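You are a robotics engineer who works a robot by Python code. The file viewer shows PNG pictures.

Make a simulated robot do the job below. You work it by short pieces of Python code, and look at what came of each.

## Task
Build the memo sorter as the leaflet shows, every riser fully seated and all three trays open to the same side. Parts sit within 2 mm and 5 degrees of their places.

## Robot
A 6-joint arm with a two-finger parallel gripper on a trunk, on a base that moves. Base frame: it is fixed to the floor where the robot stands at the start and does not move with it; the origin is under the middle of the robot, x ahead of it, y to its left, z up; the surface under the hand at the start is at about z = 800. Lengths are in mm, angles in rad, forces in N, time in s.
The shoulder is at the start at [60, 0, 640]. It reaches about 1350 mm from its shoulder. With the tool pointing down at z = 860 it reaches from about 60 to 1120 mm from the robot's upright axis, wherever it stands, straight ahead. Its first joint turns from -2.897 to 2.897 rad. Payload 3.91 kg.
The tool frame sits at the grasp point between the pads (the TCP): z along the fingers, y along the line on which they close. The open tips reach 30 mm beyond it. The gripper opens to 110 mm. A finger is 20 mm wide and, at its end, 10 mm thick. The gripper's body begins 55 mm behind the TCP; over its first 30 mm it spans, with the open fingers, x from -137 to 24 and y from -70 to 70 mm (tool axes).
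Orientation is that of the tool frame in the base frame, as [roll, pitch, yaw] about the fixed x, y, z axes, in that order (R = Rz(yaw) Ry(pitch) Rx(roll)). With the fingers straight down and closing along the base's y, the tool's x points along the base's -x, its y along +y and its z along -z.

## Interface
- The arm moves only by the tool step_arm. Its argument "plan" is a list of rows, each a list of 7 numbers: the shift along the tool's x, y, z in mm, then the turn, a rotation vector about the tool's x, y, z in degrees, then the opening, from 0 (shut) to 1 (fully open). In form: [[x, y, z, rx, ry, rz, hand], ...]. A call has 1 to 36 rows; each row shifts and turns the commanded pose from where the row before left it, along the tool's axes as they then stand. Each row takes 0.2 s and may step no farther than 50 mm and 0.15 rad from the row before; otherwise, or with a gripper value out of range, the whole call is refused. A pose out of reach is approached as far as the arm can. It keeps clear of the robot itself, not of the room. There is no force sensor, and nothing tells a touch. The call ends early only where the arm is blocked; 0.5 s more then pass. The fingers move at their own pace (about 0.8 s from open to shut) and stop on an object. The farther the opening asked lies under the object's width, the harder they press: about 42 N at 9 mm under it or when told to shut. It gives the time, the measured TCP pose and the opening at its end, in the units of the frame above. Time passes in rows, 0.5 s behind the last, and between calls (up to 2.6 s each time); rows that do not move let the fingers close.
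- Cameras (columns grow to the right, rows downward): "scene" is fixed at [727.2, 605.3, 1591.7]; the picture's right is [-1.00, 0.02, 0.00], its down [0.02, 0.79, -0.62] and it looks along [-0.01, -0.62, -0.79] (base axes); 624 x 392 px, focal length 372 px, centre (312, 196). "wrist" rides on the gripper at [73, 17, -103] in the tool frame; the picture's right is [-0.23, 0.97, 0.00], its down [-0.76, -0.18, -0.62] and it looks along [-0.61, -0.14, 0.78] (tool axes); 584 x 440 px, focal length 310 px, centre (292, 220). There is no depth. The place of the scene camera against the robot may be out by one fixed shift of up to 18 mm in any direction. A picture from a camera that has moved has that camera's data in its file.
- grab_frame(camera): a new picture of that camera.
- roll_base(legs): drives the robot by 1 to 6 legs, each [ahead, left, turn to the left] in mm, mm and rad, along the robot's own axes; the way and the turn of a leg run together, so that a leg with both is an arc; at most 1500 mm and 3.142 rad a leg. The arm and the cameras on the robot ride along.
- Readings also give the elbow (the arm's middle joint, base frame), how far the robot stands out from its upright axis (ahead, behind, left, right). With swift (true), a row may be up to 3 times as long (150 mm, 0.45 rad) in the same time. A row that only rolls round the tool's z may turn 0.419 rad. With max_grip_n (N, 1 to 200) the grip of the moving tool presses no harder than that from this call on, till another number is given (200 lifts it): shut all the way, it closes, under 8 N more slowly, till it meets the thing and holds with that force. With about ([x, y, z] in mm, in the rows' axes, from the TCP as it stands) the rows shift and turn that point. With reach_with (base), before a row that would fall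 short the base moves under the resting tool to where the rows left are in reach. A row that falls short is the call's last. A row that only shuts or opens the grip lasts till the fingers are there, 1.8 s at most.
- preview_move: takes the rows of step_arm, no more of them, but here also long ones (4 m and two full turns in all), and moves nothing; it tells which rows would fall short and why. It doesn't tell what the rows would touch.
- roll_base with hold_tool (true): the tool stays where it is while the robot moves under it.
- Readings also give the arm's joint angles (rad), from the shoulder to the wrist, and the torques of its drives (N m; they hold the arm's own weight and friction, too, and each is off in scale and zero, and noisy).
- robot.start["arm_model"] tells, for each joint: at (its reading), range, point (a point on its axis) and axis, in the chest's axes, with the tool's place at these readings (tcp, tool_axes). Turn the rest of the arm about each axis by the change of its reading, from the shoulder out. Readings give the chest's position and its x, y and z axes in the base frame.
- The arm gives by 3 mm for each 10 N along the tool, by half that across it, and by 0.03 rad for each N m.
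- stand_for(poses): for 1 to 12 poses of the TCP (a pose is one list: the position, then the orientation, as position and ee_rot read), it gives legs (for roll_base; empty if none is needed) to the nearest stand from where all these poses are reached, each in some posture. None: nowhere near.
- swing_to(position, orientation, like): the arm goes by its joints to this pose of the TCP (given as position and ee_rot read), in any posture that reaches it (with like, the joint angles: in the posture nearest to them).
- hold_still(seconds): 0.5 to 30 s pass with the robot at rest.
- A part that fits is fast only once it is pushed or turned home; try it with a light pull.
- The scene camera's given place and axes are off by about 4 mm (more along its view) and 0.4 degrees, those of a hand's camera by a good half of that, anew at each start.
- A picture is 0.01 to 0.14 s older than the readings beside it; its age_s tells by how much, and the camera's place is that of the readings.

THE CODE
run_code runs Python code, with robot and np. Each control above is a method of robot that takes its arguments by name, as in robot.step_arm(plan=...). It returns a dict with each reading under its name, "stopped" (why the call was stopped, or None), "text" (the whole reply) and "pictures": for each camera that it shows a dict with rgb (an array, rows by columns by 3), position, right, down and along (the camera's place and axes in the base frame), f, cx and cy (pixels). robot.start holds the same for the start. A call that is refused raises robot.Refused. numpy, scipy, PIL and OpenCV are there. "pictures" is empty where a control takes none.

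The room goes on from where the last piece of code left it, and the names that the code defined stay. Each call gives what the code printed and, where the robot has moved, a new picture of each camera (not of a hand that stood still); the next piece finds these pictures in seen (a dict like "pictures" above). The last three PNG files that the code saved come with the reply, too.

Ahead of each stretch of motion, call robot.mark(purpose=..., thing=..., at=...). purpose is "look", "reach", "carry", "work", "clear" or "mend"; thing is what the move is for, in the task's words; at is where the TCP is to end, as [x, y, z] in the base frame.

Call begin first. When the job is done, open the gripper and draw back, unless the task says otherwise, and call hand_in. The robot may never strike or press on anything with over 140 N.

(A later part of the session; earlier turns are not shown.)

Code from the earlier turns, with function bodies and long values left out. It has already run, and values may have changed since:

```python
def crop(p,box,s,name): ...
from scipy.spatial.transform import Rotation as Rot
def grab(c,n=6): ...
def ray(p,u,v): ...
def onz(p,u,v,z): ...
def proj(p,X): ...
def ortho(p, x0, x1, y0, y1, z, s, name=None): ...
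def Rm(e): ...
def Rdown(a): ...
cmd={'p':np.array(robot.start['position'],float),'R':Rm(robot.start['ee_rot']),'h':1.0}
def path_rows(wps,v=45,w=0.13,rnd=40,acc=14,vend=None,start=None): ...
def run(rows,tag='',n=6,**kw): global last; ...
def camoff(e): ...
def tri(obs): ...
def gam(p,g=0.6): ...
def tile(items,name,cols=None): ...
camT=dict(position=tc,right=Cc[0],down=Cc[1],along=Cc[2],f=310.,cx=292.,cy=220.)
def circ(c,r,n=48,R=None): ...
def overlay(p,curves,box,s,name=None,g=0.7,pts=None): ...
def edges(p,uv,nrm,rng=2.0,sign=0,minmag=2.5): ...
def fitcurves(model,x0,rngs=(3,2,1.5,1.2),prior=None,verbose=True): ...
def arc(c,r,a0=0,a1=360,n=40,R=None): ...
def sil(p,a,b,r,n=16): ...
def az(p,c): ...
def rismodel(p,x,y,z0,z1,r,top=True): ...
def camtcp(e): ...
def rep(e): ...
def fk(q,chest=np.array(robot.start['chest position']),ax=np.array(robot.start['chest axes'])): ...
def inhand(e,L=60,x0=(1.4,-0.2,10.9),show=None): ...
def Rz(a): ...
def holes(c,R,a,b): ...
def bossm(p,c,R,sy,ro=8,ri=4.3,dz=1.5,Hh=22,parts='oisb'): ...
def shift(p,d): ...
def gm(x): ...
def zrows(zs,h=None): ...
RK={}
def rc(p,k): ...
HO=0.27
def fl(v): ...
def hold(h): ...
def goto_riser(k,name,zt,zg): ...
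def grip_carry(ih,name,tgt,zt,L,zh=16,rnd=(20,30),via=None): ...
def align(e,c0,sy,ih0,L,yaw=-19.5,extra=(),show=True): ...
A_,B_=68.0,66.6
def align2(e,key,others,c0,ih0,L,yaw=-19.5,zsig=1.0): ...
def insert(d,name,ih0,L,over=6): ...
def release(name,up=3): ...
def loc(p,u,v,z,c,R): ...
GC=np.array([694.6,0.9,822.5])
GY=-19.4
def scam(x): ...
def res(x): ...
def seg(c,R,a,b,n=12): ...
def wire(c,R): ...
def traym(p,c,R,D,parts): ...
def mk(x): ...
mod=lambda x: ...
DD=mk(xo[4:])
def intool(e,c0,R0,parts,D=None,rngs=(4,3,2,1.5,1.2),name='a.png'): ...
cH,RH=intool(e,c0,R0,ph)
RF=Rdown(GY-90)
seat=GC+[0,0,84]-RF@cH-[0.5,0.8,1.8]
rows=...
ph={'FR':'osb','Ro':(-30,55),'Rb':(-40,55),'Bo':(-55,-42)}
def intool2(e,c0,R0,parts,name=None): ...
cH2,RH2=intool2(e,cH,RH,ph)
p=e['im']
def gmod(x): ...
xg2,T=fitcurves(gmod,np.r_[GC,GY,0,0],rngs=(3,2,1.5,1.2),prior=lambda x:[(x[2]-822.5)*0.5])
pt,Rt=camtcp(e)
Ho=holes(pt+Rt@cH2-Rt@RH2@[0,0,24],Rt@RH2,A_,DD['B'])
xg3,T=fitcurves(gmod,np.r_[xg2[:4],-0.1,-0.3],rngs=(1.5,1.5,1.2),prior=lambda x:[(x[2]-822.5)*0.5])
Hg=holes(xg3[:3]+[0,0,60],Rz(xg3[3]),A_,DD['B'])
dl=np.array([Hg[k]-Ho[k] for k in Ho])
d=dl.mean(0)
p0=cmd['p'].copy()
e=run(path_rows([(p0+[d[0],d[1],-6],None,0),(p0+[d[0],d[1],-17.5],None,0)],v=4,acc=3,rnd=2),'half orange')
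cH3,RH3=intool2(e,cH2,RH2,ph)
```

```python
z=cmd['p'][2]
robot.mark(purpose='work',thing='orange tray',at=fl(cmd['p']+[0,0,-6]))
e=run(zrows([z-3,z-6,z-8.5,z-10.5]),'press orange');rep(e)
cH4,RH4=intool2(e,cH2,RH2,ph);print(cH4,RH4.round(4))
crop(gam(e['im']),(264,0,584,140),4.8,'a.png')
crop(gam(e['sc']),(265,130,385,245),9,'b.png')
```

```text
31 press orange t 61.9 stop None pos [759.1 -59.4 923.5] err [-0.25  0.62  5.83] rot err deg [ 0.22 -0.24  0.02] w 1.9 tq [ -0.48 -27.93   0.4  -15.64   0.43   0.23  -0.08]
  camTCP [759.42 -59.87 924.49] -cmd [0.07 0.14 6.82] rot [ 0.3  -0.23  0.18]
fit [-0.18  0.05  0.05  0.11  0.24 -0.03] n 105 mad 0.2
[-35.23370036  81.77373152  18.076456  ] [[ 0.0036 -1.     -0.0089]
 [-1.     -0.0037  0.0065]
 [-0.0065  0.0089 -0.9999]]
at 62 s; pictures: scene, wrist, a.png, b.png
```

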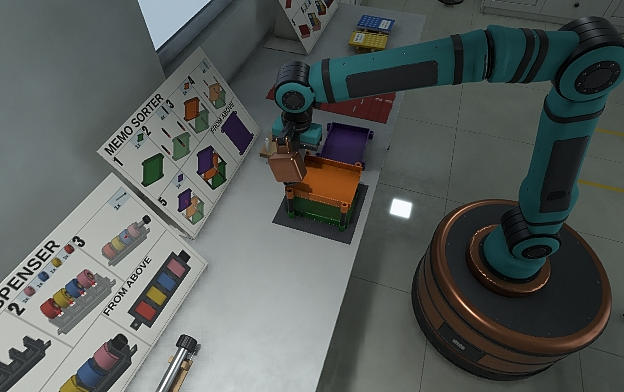

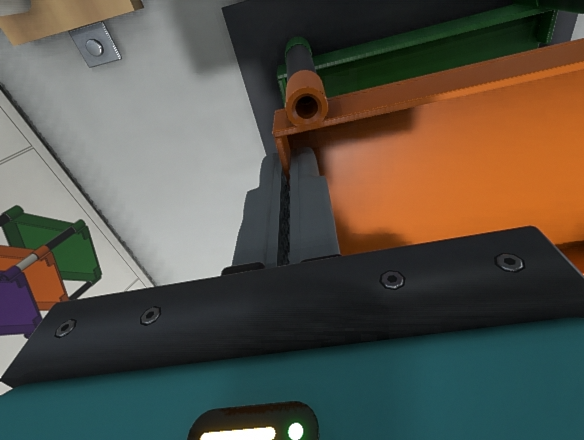

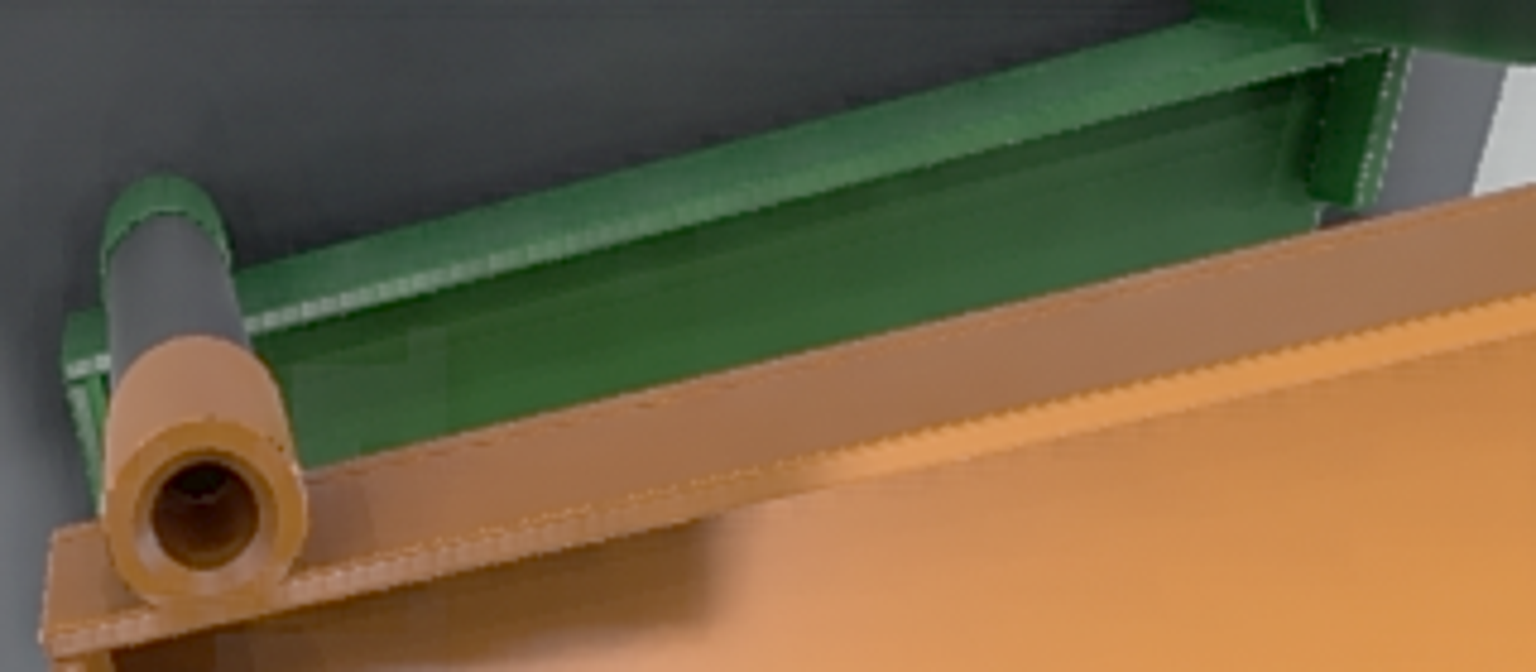

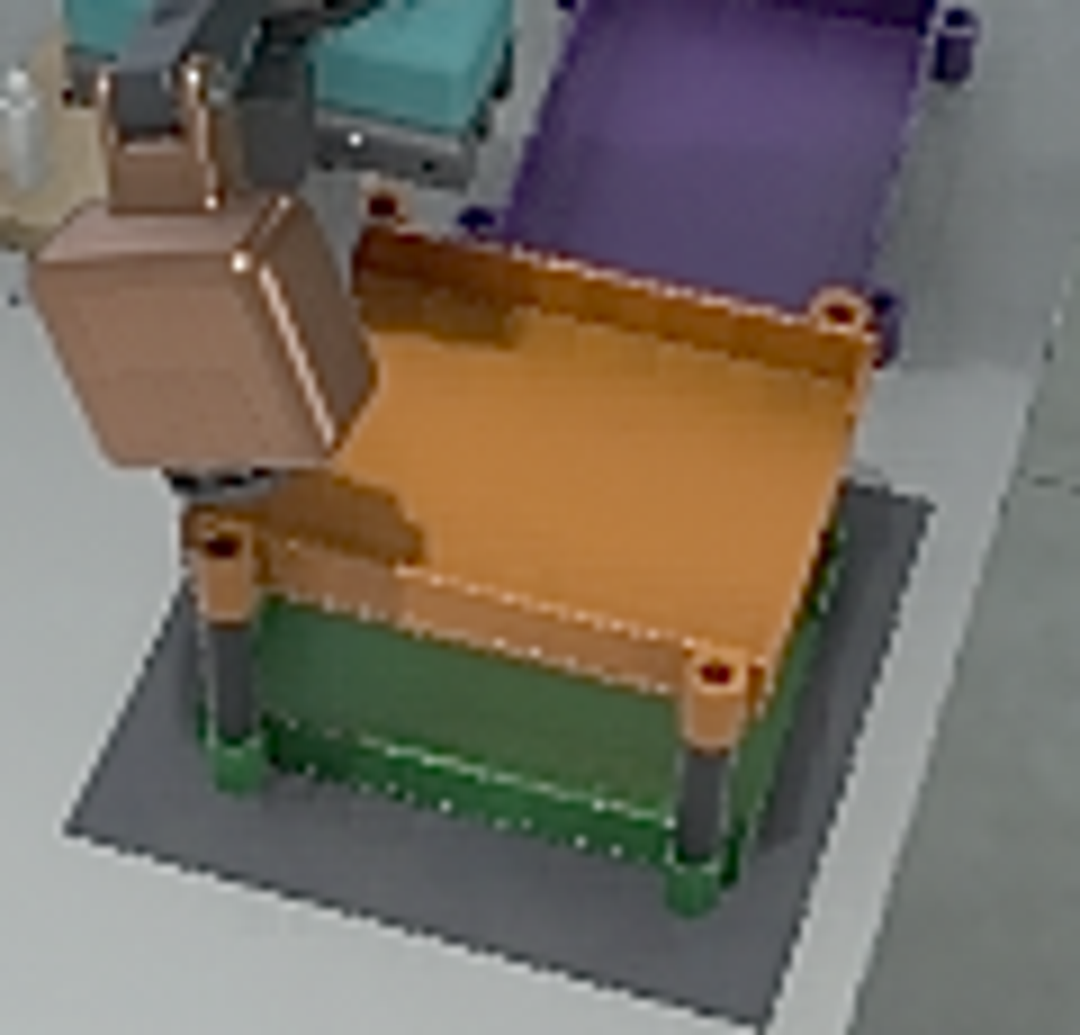

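```python
robot.mark(purpose='clear',thing='orange tray',at=fl(cmd['p']+[0,0,45]))
run([[0,0,-4.5,0,0,0,0],[0,0,0,0,0,0,0.17],[0,0,0,0,0,0,0.17]],'release orange',n=0)
def goto_riser(k,name,zt,zg,rnd=(22,30)):
    p0=cmd['p'].copy();t=RK[k].copy();t[2]=zg
    robot.mark(purpose='reach',thing=name,at=fl(t))
    e=run(path_rows([((p0[0],p0[1],zt),None,cmd['h']),((t[0],t[1],zt),None,HO),(t,None,HO)],rnd=list(rnd)),'at '+k);rep(e)
    return e
e=goto_riser('Np2','first pale riser',968,856.5,rnd=(20,45))
def inhand(e,L=60,x0=(1.4,-0.2,10.9),show=None):
    p=dict(camT,rgb=e['im']['rgb'])
    def mod(x):
        a=np.array([x[0],x[1],x[2]]);b=np.array([x[3],x[4],x[2]+L]);A=az(p,a)
        ax=b-a
        m=[(p,*arc(a,7,A-150,A+50,30),0),(p,*arc(b,7,A-70,A+55,20),0)]
        k=(34-x[2])/L
        m+=sil(p,a+ax*k,b-ax*0.03,7,6)[1:]+sil(p,a+ax*0.1,b-ax*0.03,7,12)[:1]
        m+=sil(p,a-[0,0,1.5],a-[0,0,7],4,6)
        m+=[(p,*arc(a-[0,0,10.5],2.5,0,360,14),0)]
        return m
    x,T=fitcurves(mod,[x0[0],x0[1],x0[2],x0[0],x0[1]],prior=lambda x:np.array([(x[2]-x0[2])*2,(x[3]-x[0])*3,(x[4]-x[1])*3]))
    if show: overlay(p,[m[1] for m in mod(x)],(250,125,330,220),10,show)
    return x
ih=inhand(e,34,x0=(0,0,11),show='a.png')
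crop(gam(e['sc']),(265,130,385,245),9,'b.png')
```

```text
32 release orange t 62.7 stop None pos [759.1 -59.5 923.1] err [-0.25  0.52  0.93] rot err deg [ 0.26 -0.13  0.02] w 19.1 tq [  0.   -34.54   0.42 -21.45   0.2    0.05  -0.05]
33 at Np2 t 65.6 stop None pos [ 799.7 -219.   855.9] err [-1.2  -1.46 -0.6 ] rot err deg [0.12 0.18 0.14] w 28.9 tq [ -0.16 -42.04   0.51 -21.23   0.31   0.16  -0.04]
  camTCP [ 799.47 -219.75  857.6 ] -cmd [-1.43 -2.21  1.1 ] rot [ 0.05 -0.07  0.25]
fit [-0.12 -0.89 10.97 -1.8  -1.37] n 71 mad 0.25
at 66 s; pictures: scene, wrist, a.png, b.png
```

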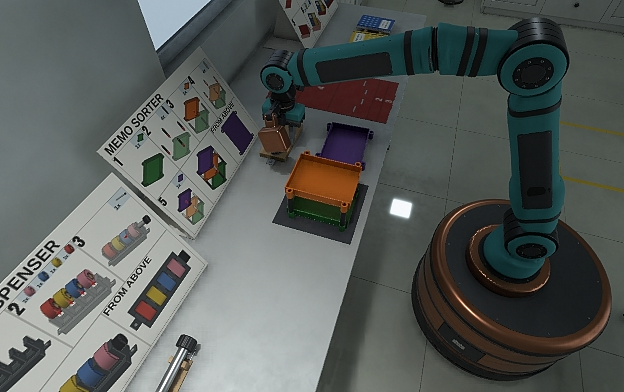

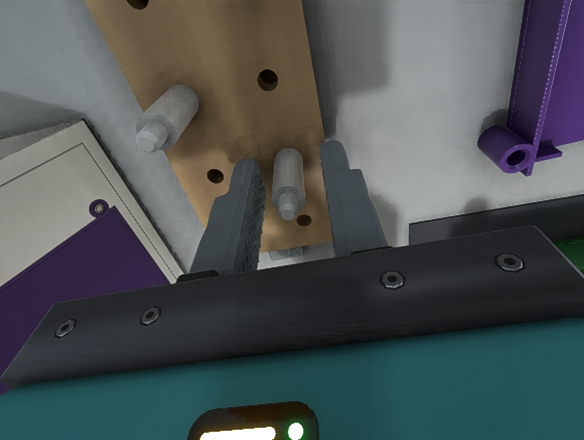

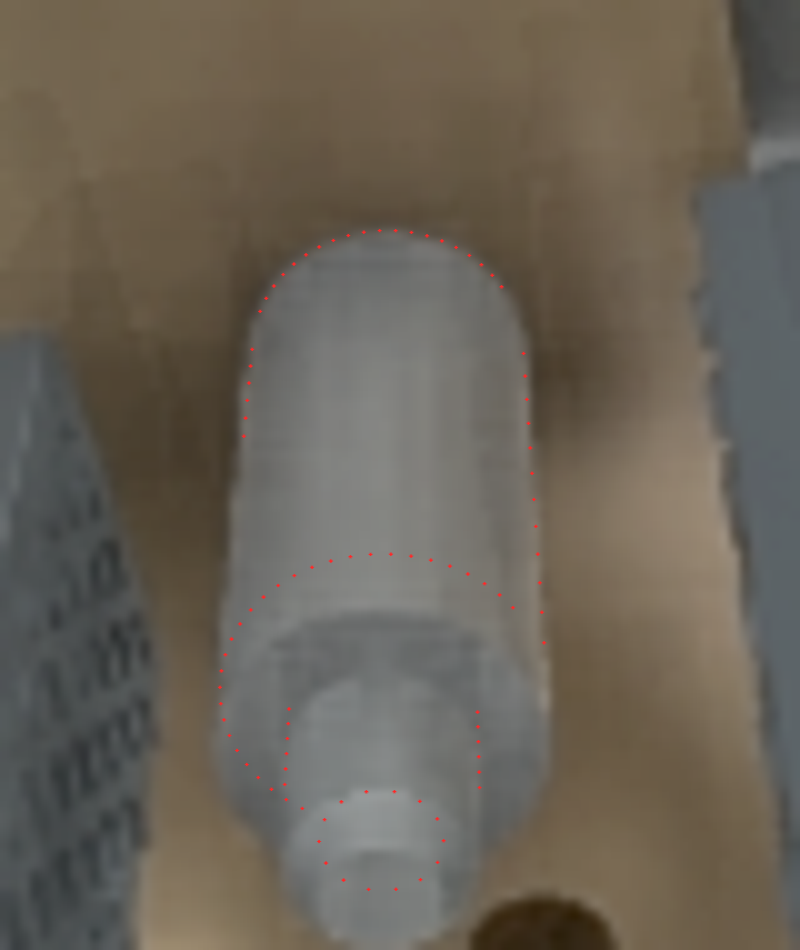

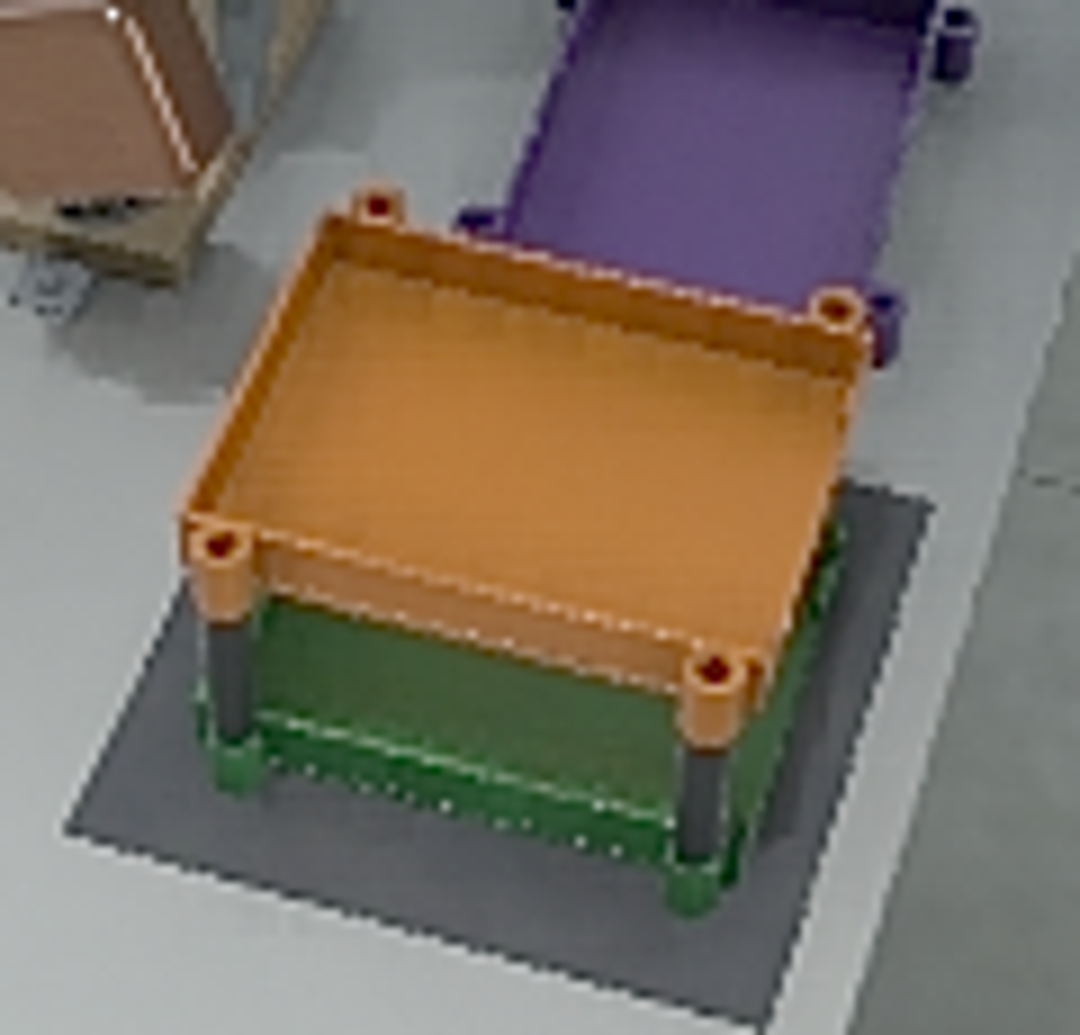

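```python
def inhand(e,L=60,x0=(1.4,-0.2,10.9),show=None,multi=True):
    p=dict(camT,rgb=e['im']['rgb']);p['_f']=p['rgb'].astype(float)
    def mod(x):
        a=np.array([x[0],x[1],x[2]]);b=np.array([x[3],x[4],x[2]+L]);A=az(p,a)
        ax=b-a
        m=[(p,*arc(a,7,A-100,A+40,24),0),(p,*arc(b,7,A-70,A+55,20),0)]
        k=(34-x[2])/L
        m+=sil(p,a+ax*k,b-ax*0.03,7,6)[:1]+sil(p,a+ax*0.1,b-ax*0.03,7,12)[1:]
        m+=sil(p,a-[0,0,1.5],a-[0,0,7],4,6)
        return m
    best=None
    for dx in ((-2,-1,0,1,2) if multi else (0,)):
        x,T=fitcurves(mod,[x0[0]+dx,x0[1],x0[2],x0[0]+dx,x0[1]],prior=lambda x:np.array([(x[2]-x0[2])*1,(x[3]-x[0])*3,(x[4]-x[1])*3]),verbose=False)
        sc=sum((np.abs(((proj(p,m[1])-q)*n).sum(1))[ok]<0.4).sum() for m,(q,n,ok) in zip(mod(x),T))
        if best is None or sc>best[0]: best=(sc,x)
    x=best[1];print('inhand',x.round(2),best[0])
    if show: overlay(p,[m[1] for m in mod(x)],(250,125,330,225),10,show)
    return x
ih=inhand(e,34,x0=(-1,-1,10.5),show='a.png')
p=e['im']
x,T=fitcurves(lambda x:rismodel(p,x[0],x[1],x[2],x[2]+x[3],7),np.r_[RK['Fp1'],34],prior=lambda x:[(x[2]-813.8)*1])
```

```text
inhand [-0.   -0.88  6.5   0.15 -0.89] 64
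fit [ 851.42 -192.96  813.87   36.35] n 31 mad 0.35
at 66 s; pictures: a.png
```

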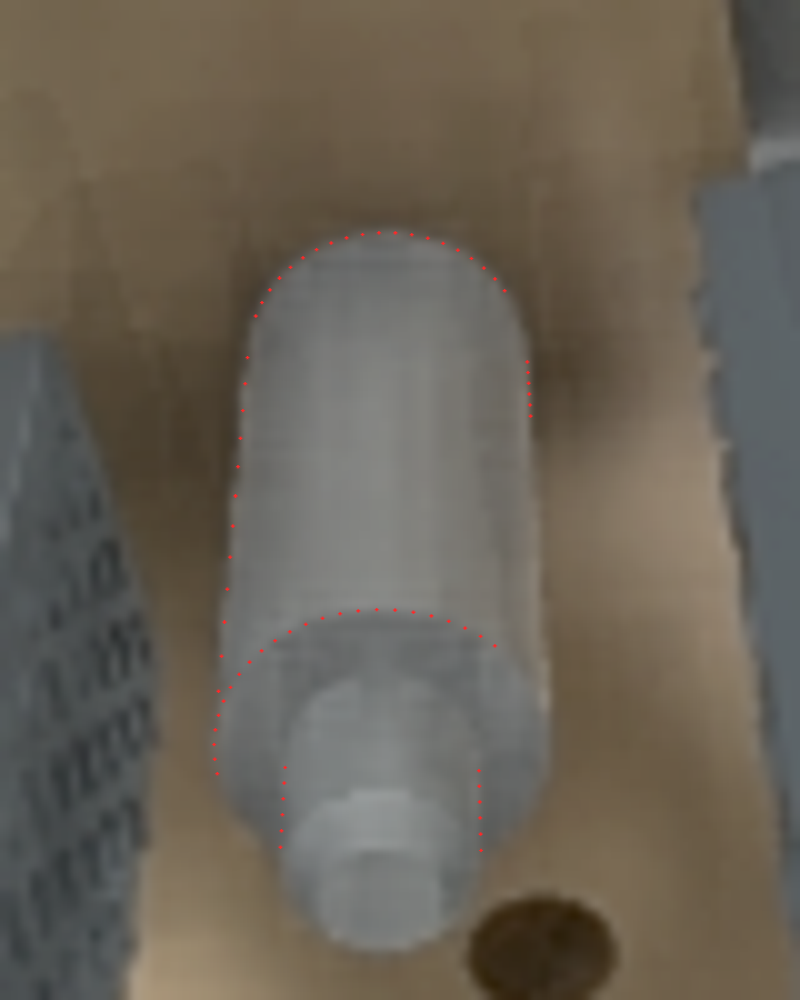

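```python
p=e['im']
def rm(x):
    R=Rz(x[3]);g=lambda i,j:x[:3]+R@np.array([40*i,40*j,0])
    m=[(p,*arc(g(i,j),x[5],0,360,20),0) for i,j in((0,-1),(1,0),(0,1))]
    for i,j in((0,0),(1,-1)):
        c=g(i,j);m+=rismodel(p,c[0],c[1],c[2],c[2]+x[4],7+x[6])
    return m
x,T=fitcurves(rm,np.r_[RK['Np2'],-19.5,36,4.2,0.1],rngs=(3,2,1.5,1.2))
overlay(p,[m[1] for m in rm(x)],(120,60,330,240),6,'a.png')
pt,Rt=camtcp(e);print(Rt.T@(x[:3]-pt))
```

```text
fit [ 801.23 -218.71  813.97  -19.61   34.76    4.44    0.18] n 208 mad 0.09
[-1.50950184 -1.28774661 43.64006997]
at 66 s; pictures: a.png
```

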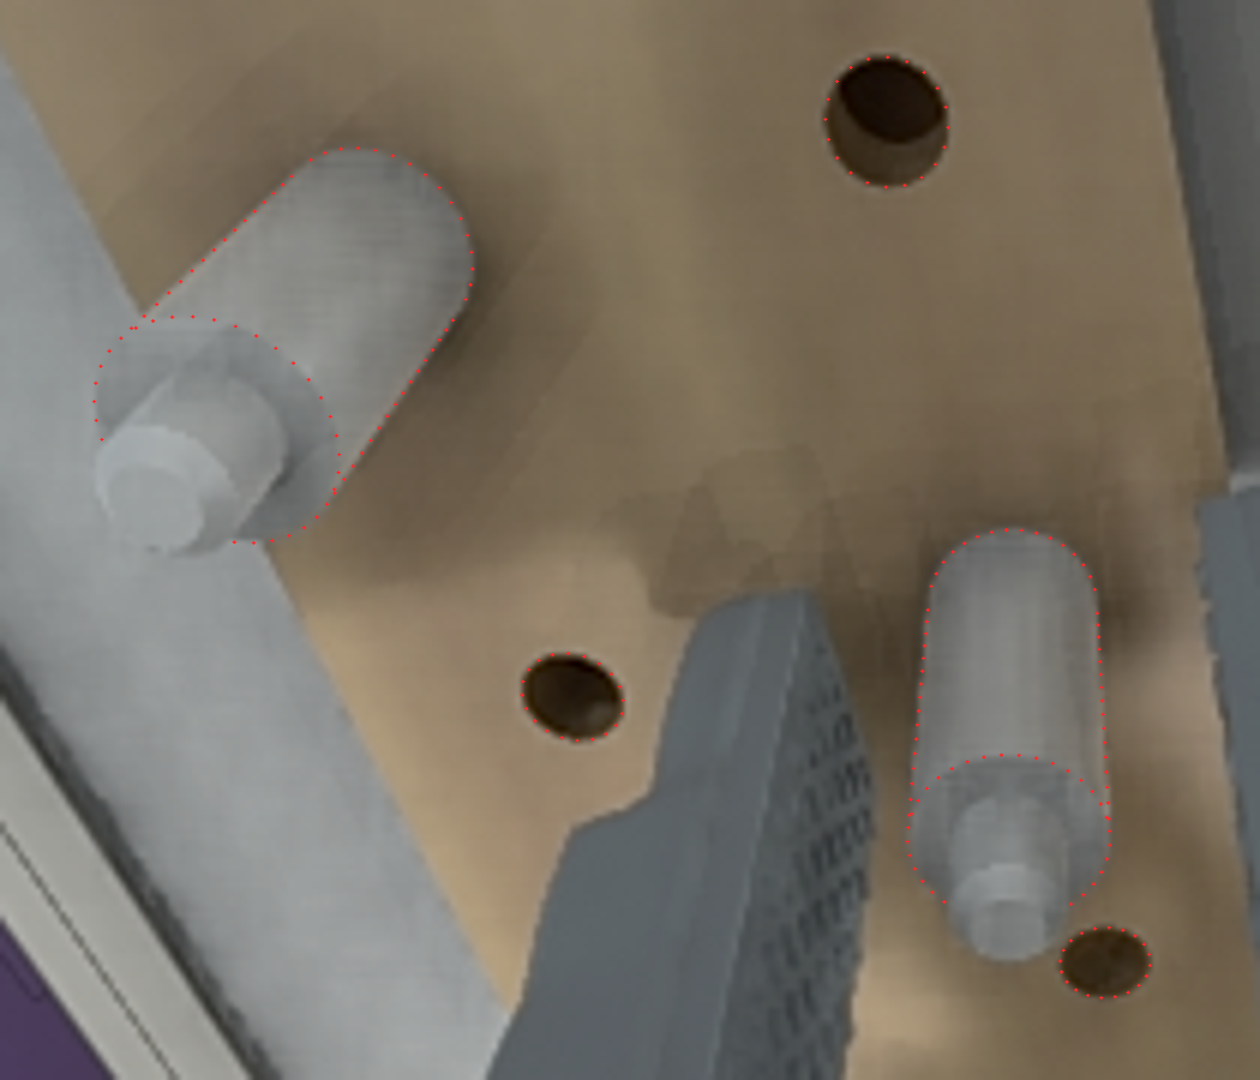

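```python
OH={'FR':np.array([737.6,-84.6,906.5]),'FL':np.array([779.6,40.0,906.5]),'NL':np.array([651.3,83.9,906.5]),'NR':np.array([607.9,-42.0,906.5])}
def inhand(e,L=35,x0=(0,0,9),show=None,multi=True):
    p=dict(camT,rgb=e['im']['rgb']);p['_f']=p['rgb'].astype(float);r=7.1
    def mod(x):
        a=np.array([x[0],x[1],x[2]]);b=np.array([x[3],x[4],x[2]+L]);A=az(p,a)
        ax=b-a
        m=[(p,*arc(a,r,A-100,A+40,24),0),(p,*arc(b,r,A-70,A+45,20),0)]
        m+=sil(p,a+ax*0.1,b-ax*0.03,r,12)[1:]
        m+=sil(p,a-[0,0,1.5],a-[0,0,7],4,6)
        return m
    best=None
    for dx in ((-2,-1,0,1,2) if multi else (0,)):
        x,T=fitcurves(mod,[x0[0]+dx,x0[1],x0[2],x0[0]+dx,x0[1]],prior=lambda x:np.array([(x[2]-x0[2])*10,(x[3]-x[0])*1,(x[4]-x[1])*3]),verbose=False)
        sc=sum((np.abs(((proj(p,m[1])-q)*n).sum(1))[ok]<0.4).sum() for m,(q,n,ok) in zip(mod(x),T))-3*abs(x[3]-x[0])
        if best is None or sc>best[0]: best=(sc,x)
    x=best[1];print('inhand',x.round(2),round(best[0],1))
    if show: overlay(p,[m[1] for m in mod(x)],(250,125,330,225),8,show)
    return x
ih=inhand(e,35,(-1.5,-1.3,8.7))
e=grip_carry(ih,'first pale riser',OH['NL']-[0,0,1],988,35,rnd=(45,20))
d,hx=align2(e,'NL',['FL'],OH['NL']+[1,0.5,0],[ih[0],0.3,ih[2]],35)
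inhand(e,35,[ih[0],0.3,ih[2]],'b.png')
overlay(e['im'],[circ(h,8) for h in holes(hx[:3]-Rz(hx[3])@[-A_,B_,0],Rz(hx[3]),A_,B_).values()],(0,20,380,250),4,'a.png');
```

```text
inhand [-1.45 -1.25  8.7  -1.39 -1.32] 54.8
34 grip t 66.3 stop None pos [ 800.7 -218.9  858.3] err [-1.66 -0.85  1.8 ] rot err deg [0.14 0.05 0.08] w 12.9 tq [  0.01 -41.34   0.46 -20.98   0.27  -0.02  -0.09]
35 hover t 69.9 stop None pos [651.7  83.7 979.6] err [0.69 1.23 3.4 ] rot err deg [0.08 0.07 0.08] w 12.9 tq [  0.51 -24.67   0.38 -21.21   0.14  -0.05  -0.07]
  camTCP [653.    82.2  979.51] -cmd [ 1.99 -0.26  3.31] rot [0.05 0.08 0.18]
inhand [-0.31  0.47  8.7  -0.27  0.63] 42.9
fit [652.45  83.58 907.14 -19.05] n 89 mad 0.18
hole [652.45  83.58 907.14 -19.05] riser end [652.43  82.71 935.81] delta [  0.02   0.88 -28.67]
inhand [-0.31  0.47  8.7  -0.27  0.63] 42.9
at 70 s; pictures: scene, wrist, b.png, a.png
```

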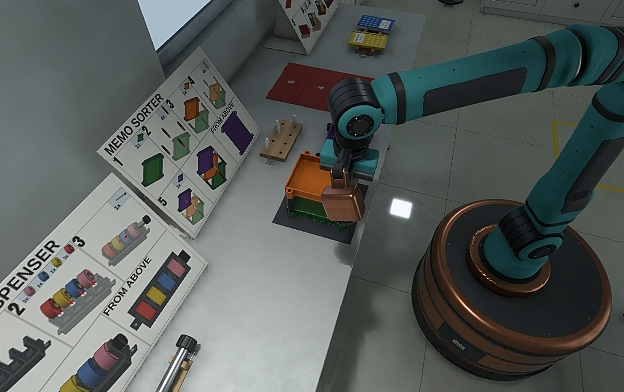

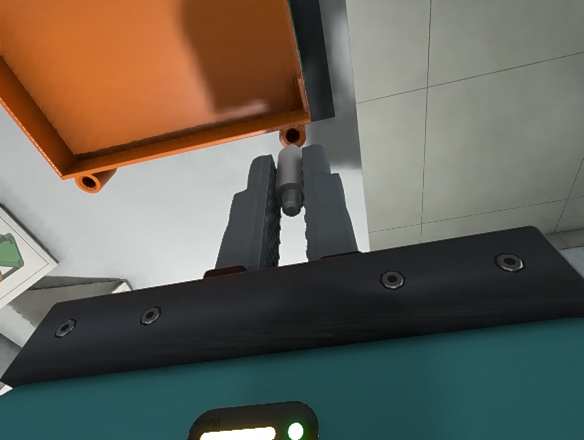

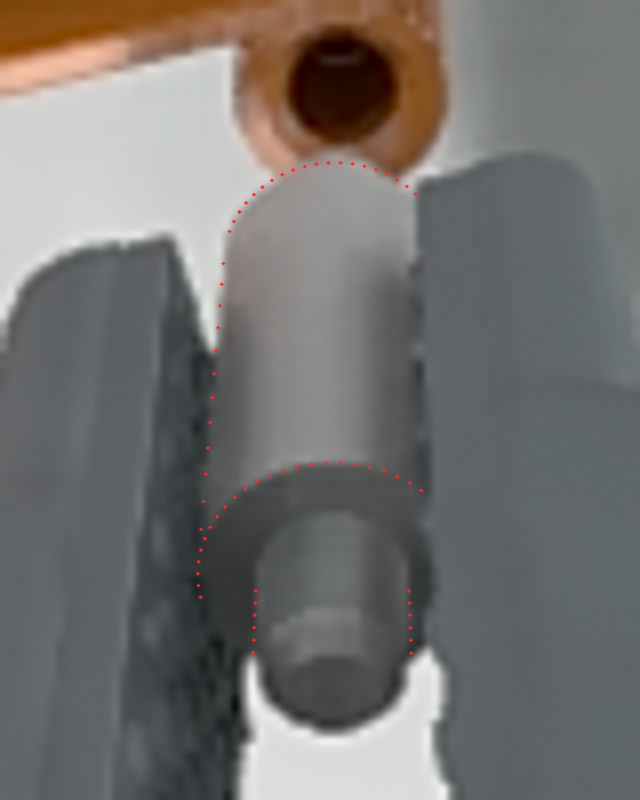

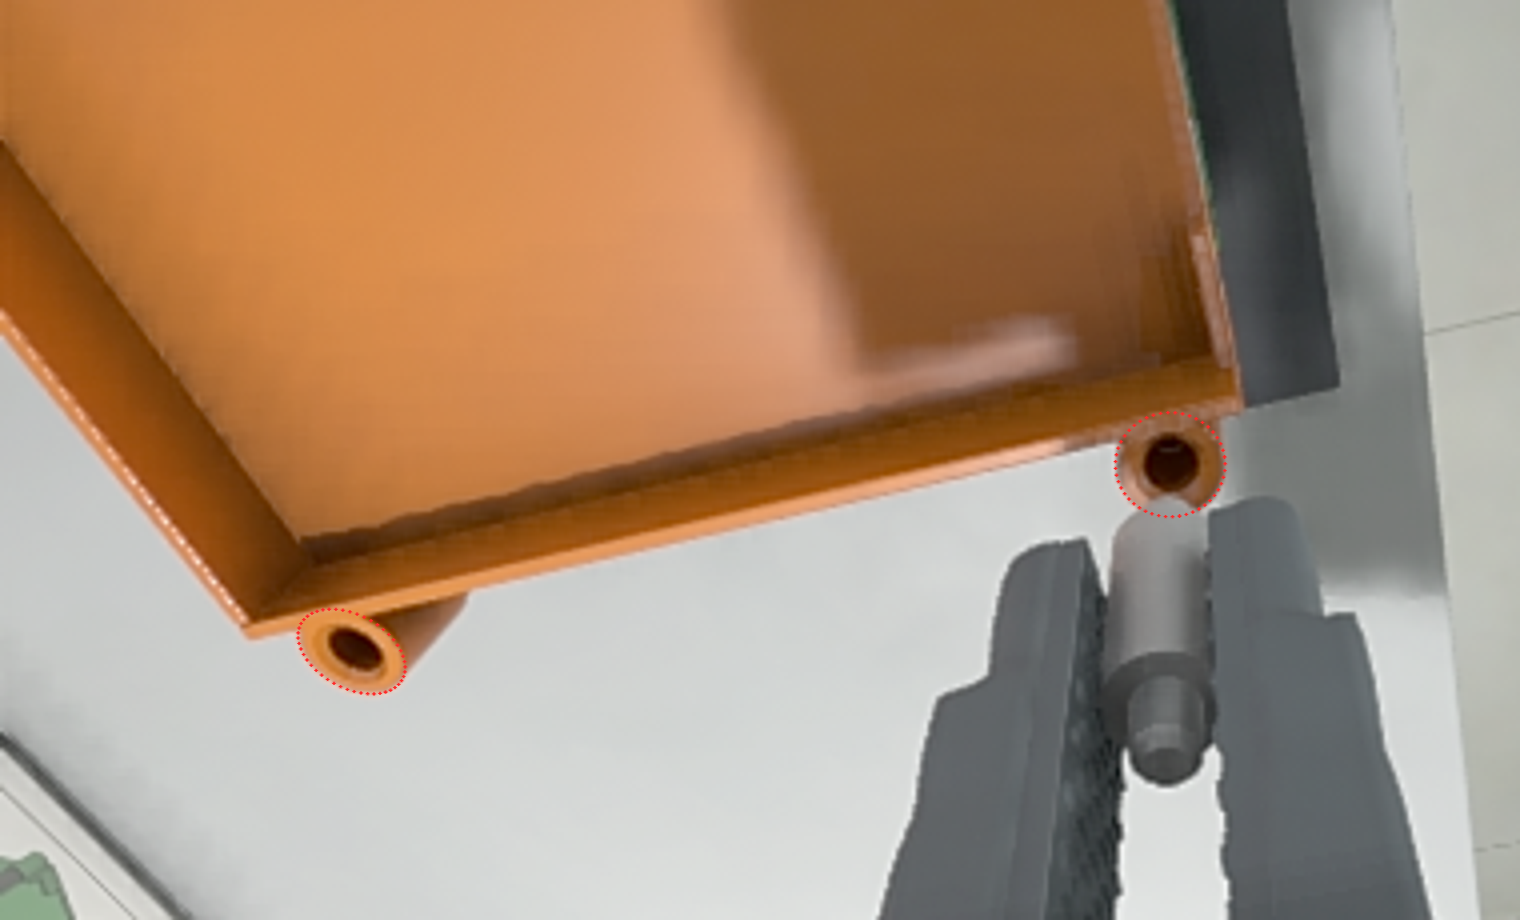

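```python
ih=np.array([-1.3,0.3,10.5])
e=insert(np.array([-0.2,0.25,-27.2]),'first pale riser',ih,35,over=5)
crop(gam(e['im']),(250,115,335,225),8,'a.png')
crop(gam(e['sc']),(265,130,385,245),9,'b.png')
```

```text
36 press t 71.5 stop None pos [651.8  83.3 951.4] err [0.99 0.58 7.4 ] rot err deg [ 0.08 -0.12  0.02] w 12.9 tq [ -0.4  -16.89   0.39 -14.41   0.29   0.15  -0.02]
  camTCP [652.38  83.04 951.98] -cmd [1.57 0.33 7.99] rot [ 0.01 -0.1   0.2 ]
inhand [-1.38  0.19 10.5  -1.12  0.19] 47.2
at 72 s; pictures: scene, wrist, a.png, b.png
```

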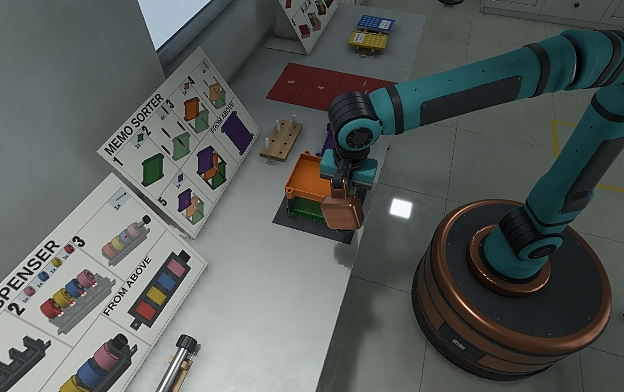

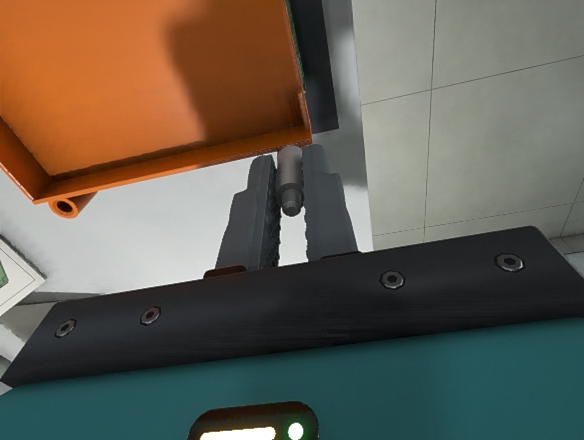

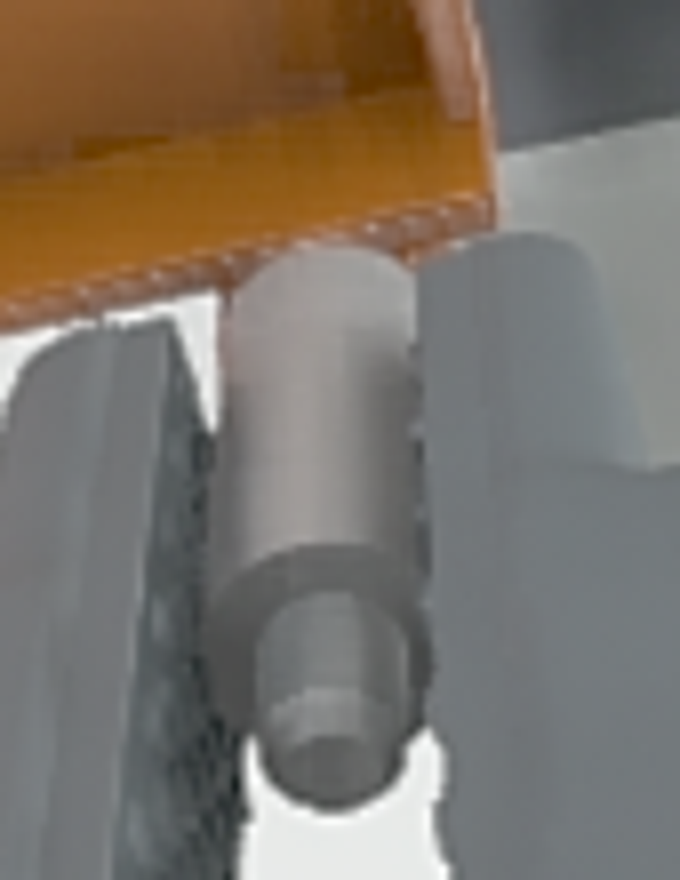

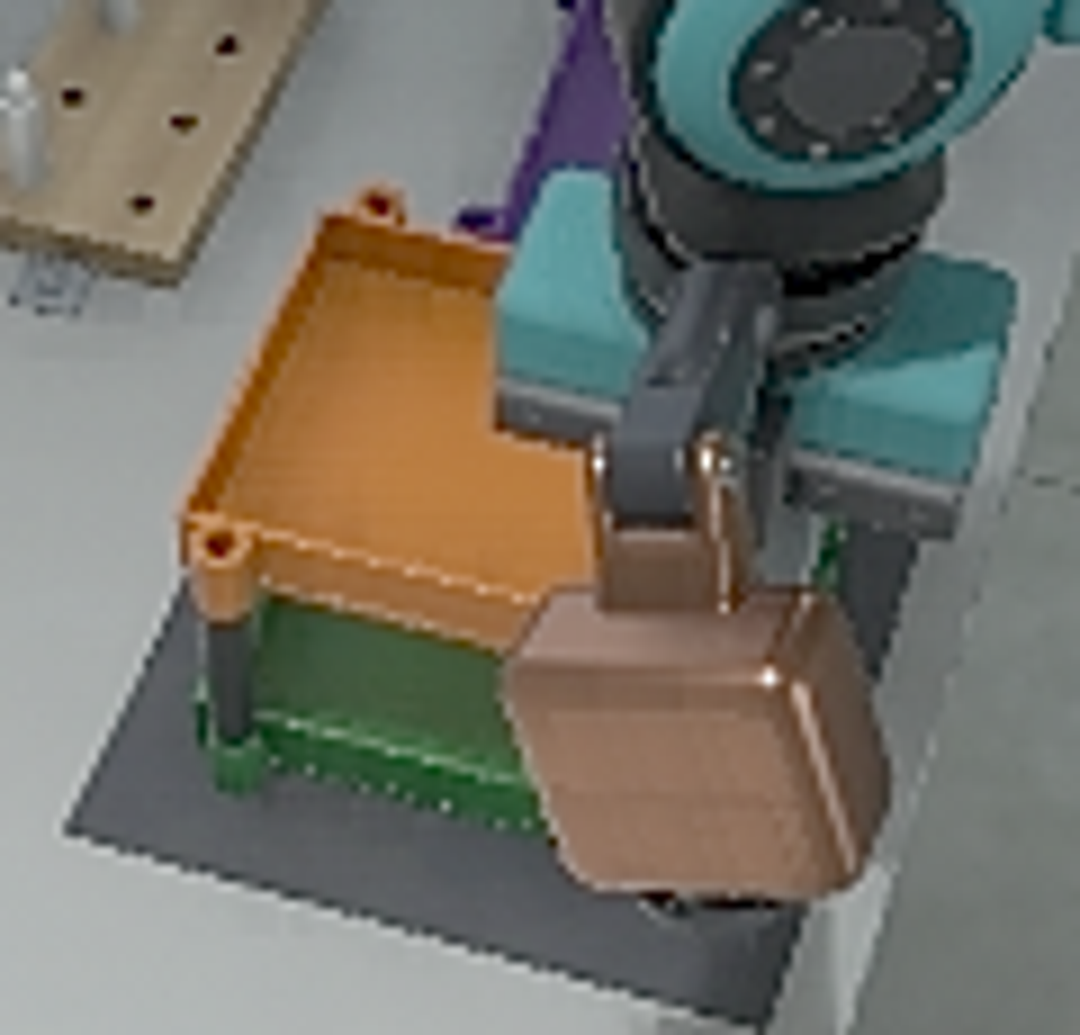

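```python
release('first pale riser')
e=goto_riser('Fp1','second pale riser',1012,856.5,rnd=(20,70))
ih=inhand(e,35,(0,0,9.5),'a.png')
crop(gam(e['sc']),(265,130,385,245),9,'b.png')
```

```text
37 release t 72.2 stop None pos [652.   83.6 948.4] err [1.19 0.88 1.4 ] rot err deg [ 0.08 -0.12  0.02] w 29.6 tq [  0.04 -24.34   0.49 -21.62   0.26   0.08  -0.1 ]
38 at Fp1 t 76.3 stop None pos [ 852.3 -193.3  856.6] err [ 0.34 -0.12  0.1 ] rot err deg [ 0.12 -0.01  0.02] w 29.6 tq [ -0.17 -45.5    0.43 -20.84   0.17   0.14  -0.04]
  camTCP [ 852.19 -195.26  859.22] -cmd [ 0.24 -2.07  2.72] rot [ 0.13 -0.1   0.19]
inhand [ 0.1  -0.33  9.5   0.05 -0.4 ] 56.8
at 76 s; pictures: scene, wrist, a.png, b.png
```

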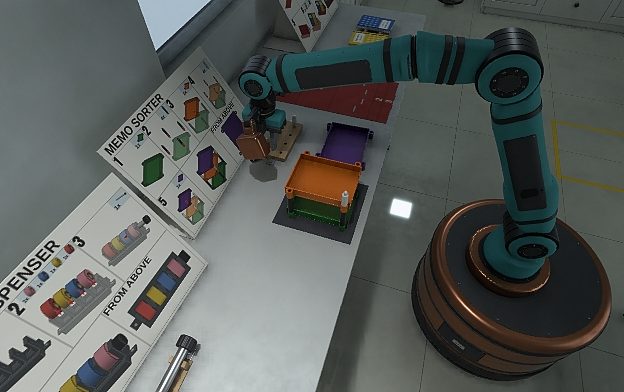

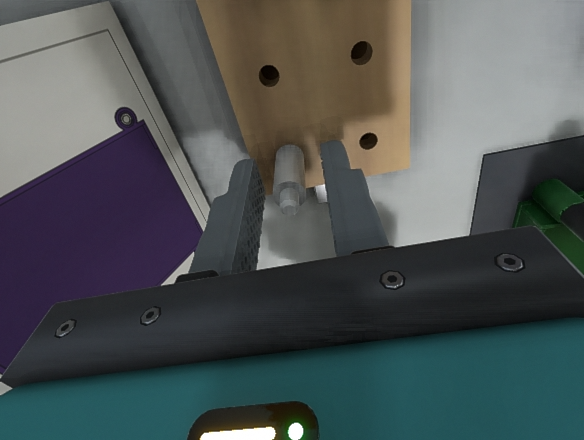

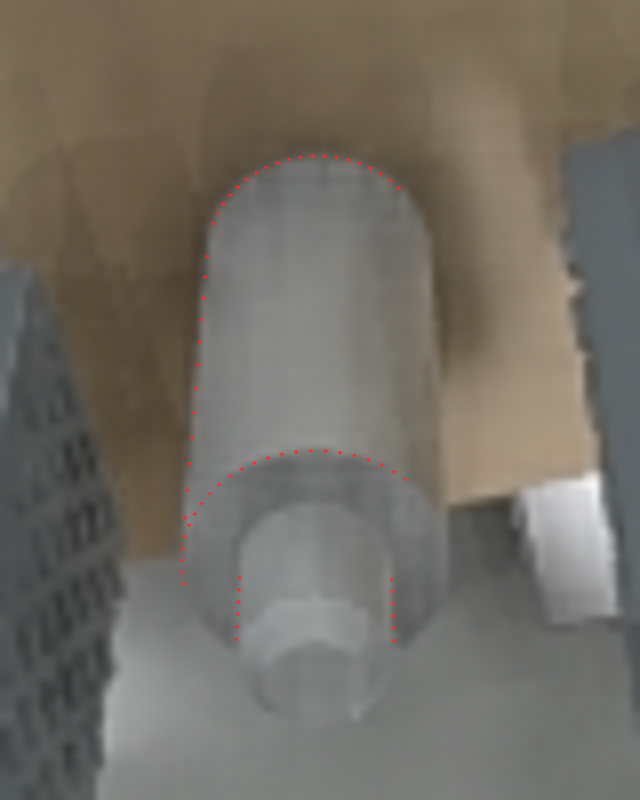

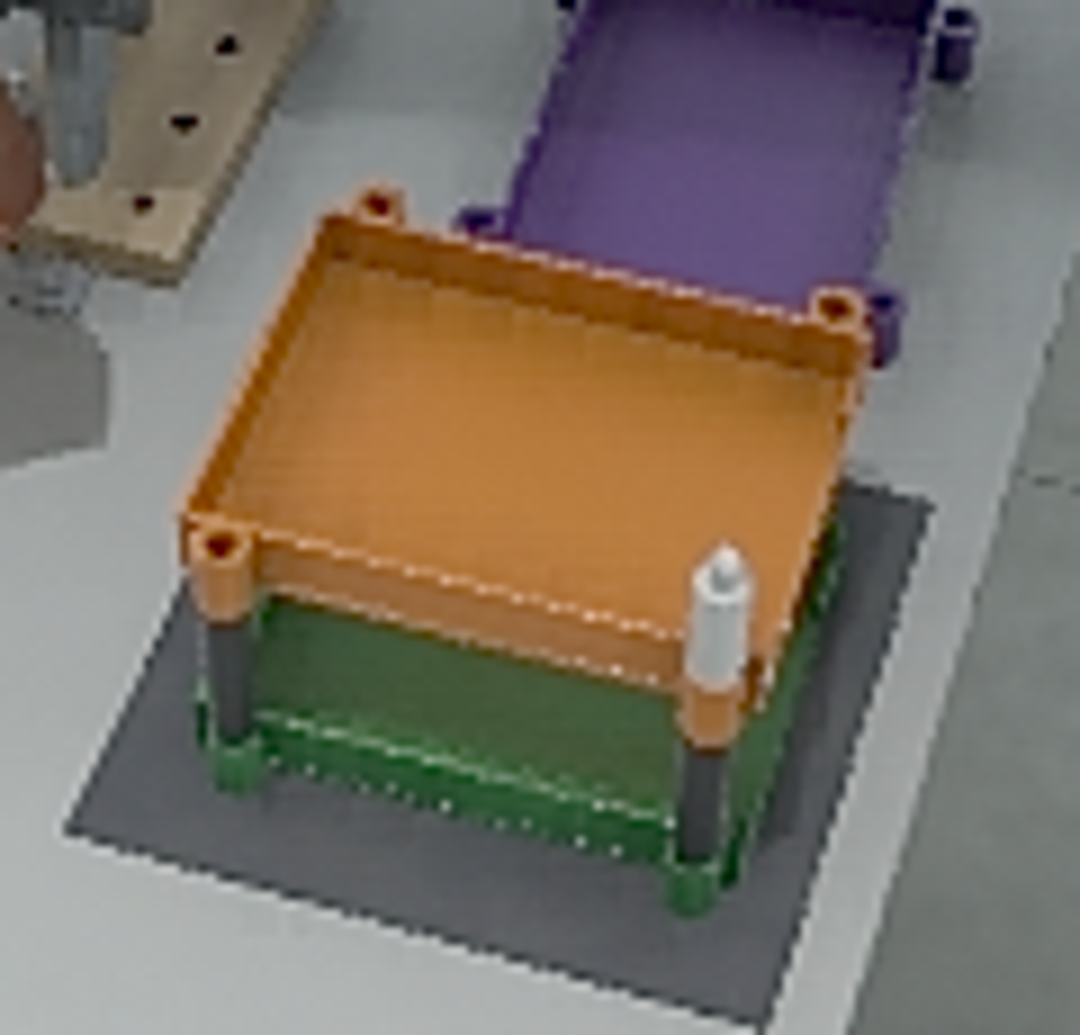

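```python
def rackfit(e,k,hs):
    p=e['im']
    def rm(x):
        R=Rz(x[3]);return [(p,*arc(x[:3]+R@np.array([40*i,40*j,0]),4.44,0,360,20),0) for i,j in hs]
    x,T=fitcurves(rm,np.r_[RK[k]+[0,-1,0],-19.6],rngs=(5,3,2,1.5,1.2),prior=lambda x:[(x[3]+19.6)*2,(x[2]-814)*0.3])
    pt,Rt=camtcp(e);b=Rt.T@(x[:3]-pt);print('riser base in tool',b.round(2));return b
def grip_pale(ih,k,hs,name,tgt,zt,rnd=(45,20)):
    dy=ih[1]-0.3
    rows=([[0,float(dy),0,0,0,0,HO]] if abs(dy)>0.7 else [])+hold(0)
    robot.mark(purpose='reach',thing=name,at=fl(cmd['p']))
    e=run(rows,'grip');b=rackfit(e,k,hs)
    assert abs(b[2]-44.8)<3 and 11<e['w']<14.5
    ih=np.array([b[0],0.3,b[2]-35])
    seat=np.array(tgt)-cmd['R']@np.array([ih[0],0.2,b[2]])-[0,0,2]
    robot.mark(purpose='carry',thing=name,at=fl(seat))
    p0=cmd['p'].copy();t=seat+[0,0,27]
    e=run(path_rows([((p0[0],p0[1],zt),None,0),((t[0],t[1],zt),None,0),(t,None,0)],rnd=list(rnd)),'hover');rep(e)
    return e,ih
e,ih=grip_pale(ih,'Fp1',[(0,-1),(-1,0),(-1,-1)],'second pale riser',OH['FL'],988)
d,hx=align2(e,'FL',[],OH['FL']+[1,0.5,0],ih,35,yaw=-19.2)
inhand(e,35,ih,'b.png');
```

```text
39 grip t 76.9 stop None pos [ 851.  -193.6  856.2] err [-0.96 -0.42 -0.3 ] rot err deg [ 0.23 -0.04  0.02] w 13.1 tq [ -0.25 -44.52   0.55 -20.33   0.18   0.11  -0.01]
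fit [ 853.57 -194.08  813.68  -19.65] n 62 mad 0.07
riser base in tool [-0.51 -0.39 45.02]
40 hover t 80.1 stop None pos [780.1  41.7 978.1] err [0.48 2.25 1.58] rot err deg [ 0.12 -0.01  0.02] w 13.1 tq [  0.6  -36.11   0.48 -21.22   0.15  -0.03  -0.09]
  camTCP [780.62  40.51 979.22] -cmd [1.   1.06 2.7 ] rot [ 0.08 -0.05  0.26]
inhand [-0.1   0.46 10.02  0.23  0.43] 45.0
fit [780.31  39.06 906.49 -19.2 ] n 41 mad 0.31
hole [780.31  39.06 906.49 -19.2 ] riser end [780.17  40.5  934.2 ] delta [  0.14  -1.44 -27.71]
inhand [-0.1   0.46 10.02  0.23  0.43] 45.0
at 80 s; pictures: scene, wrist, a.png, b.png
```

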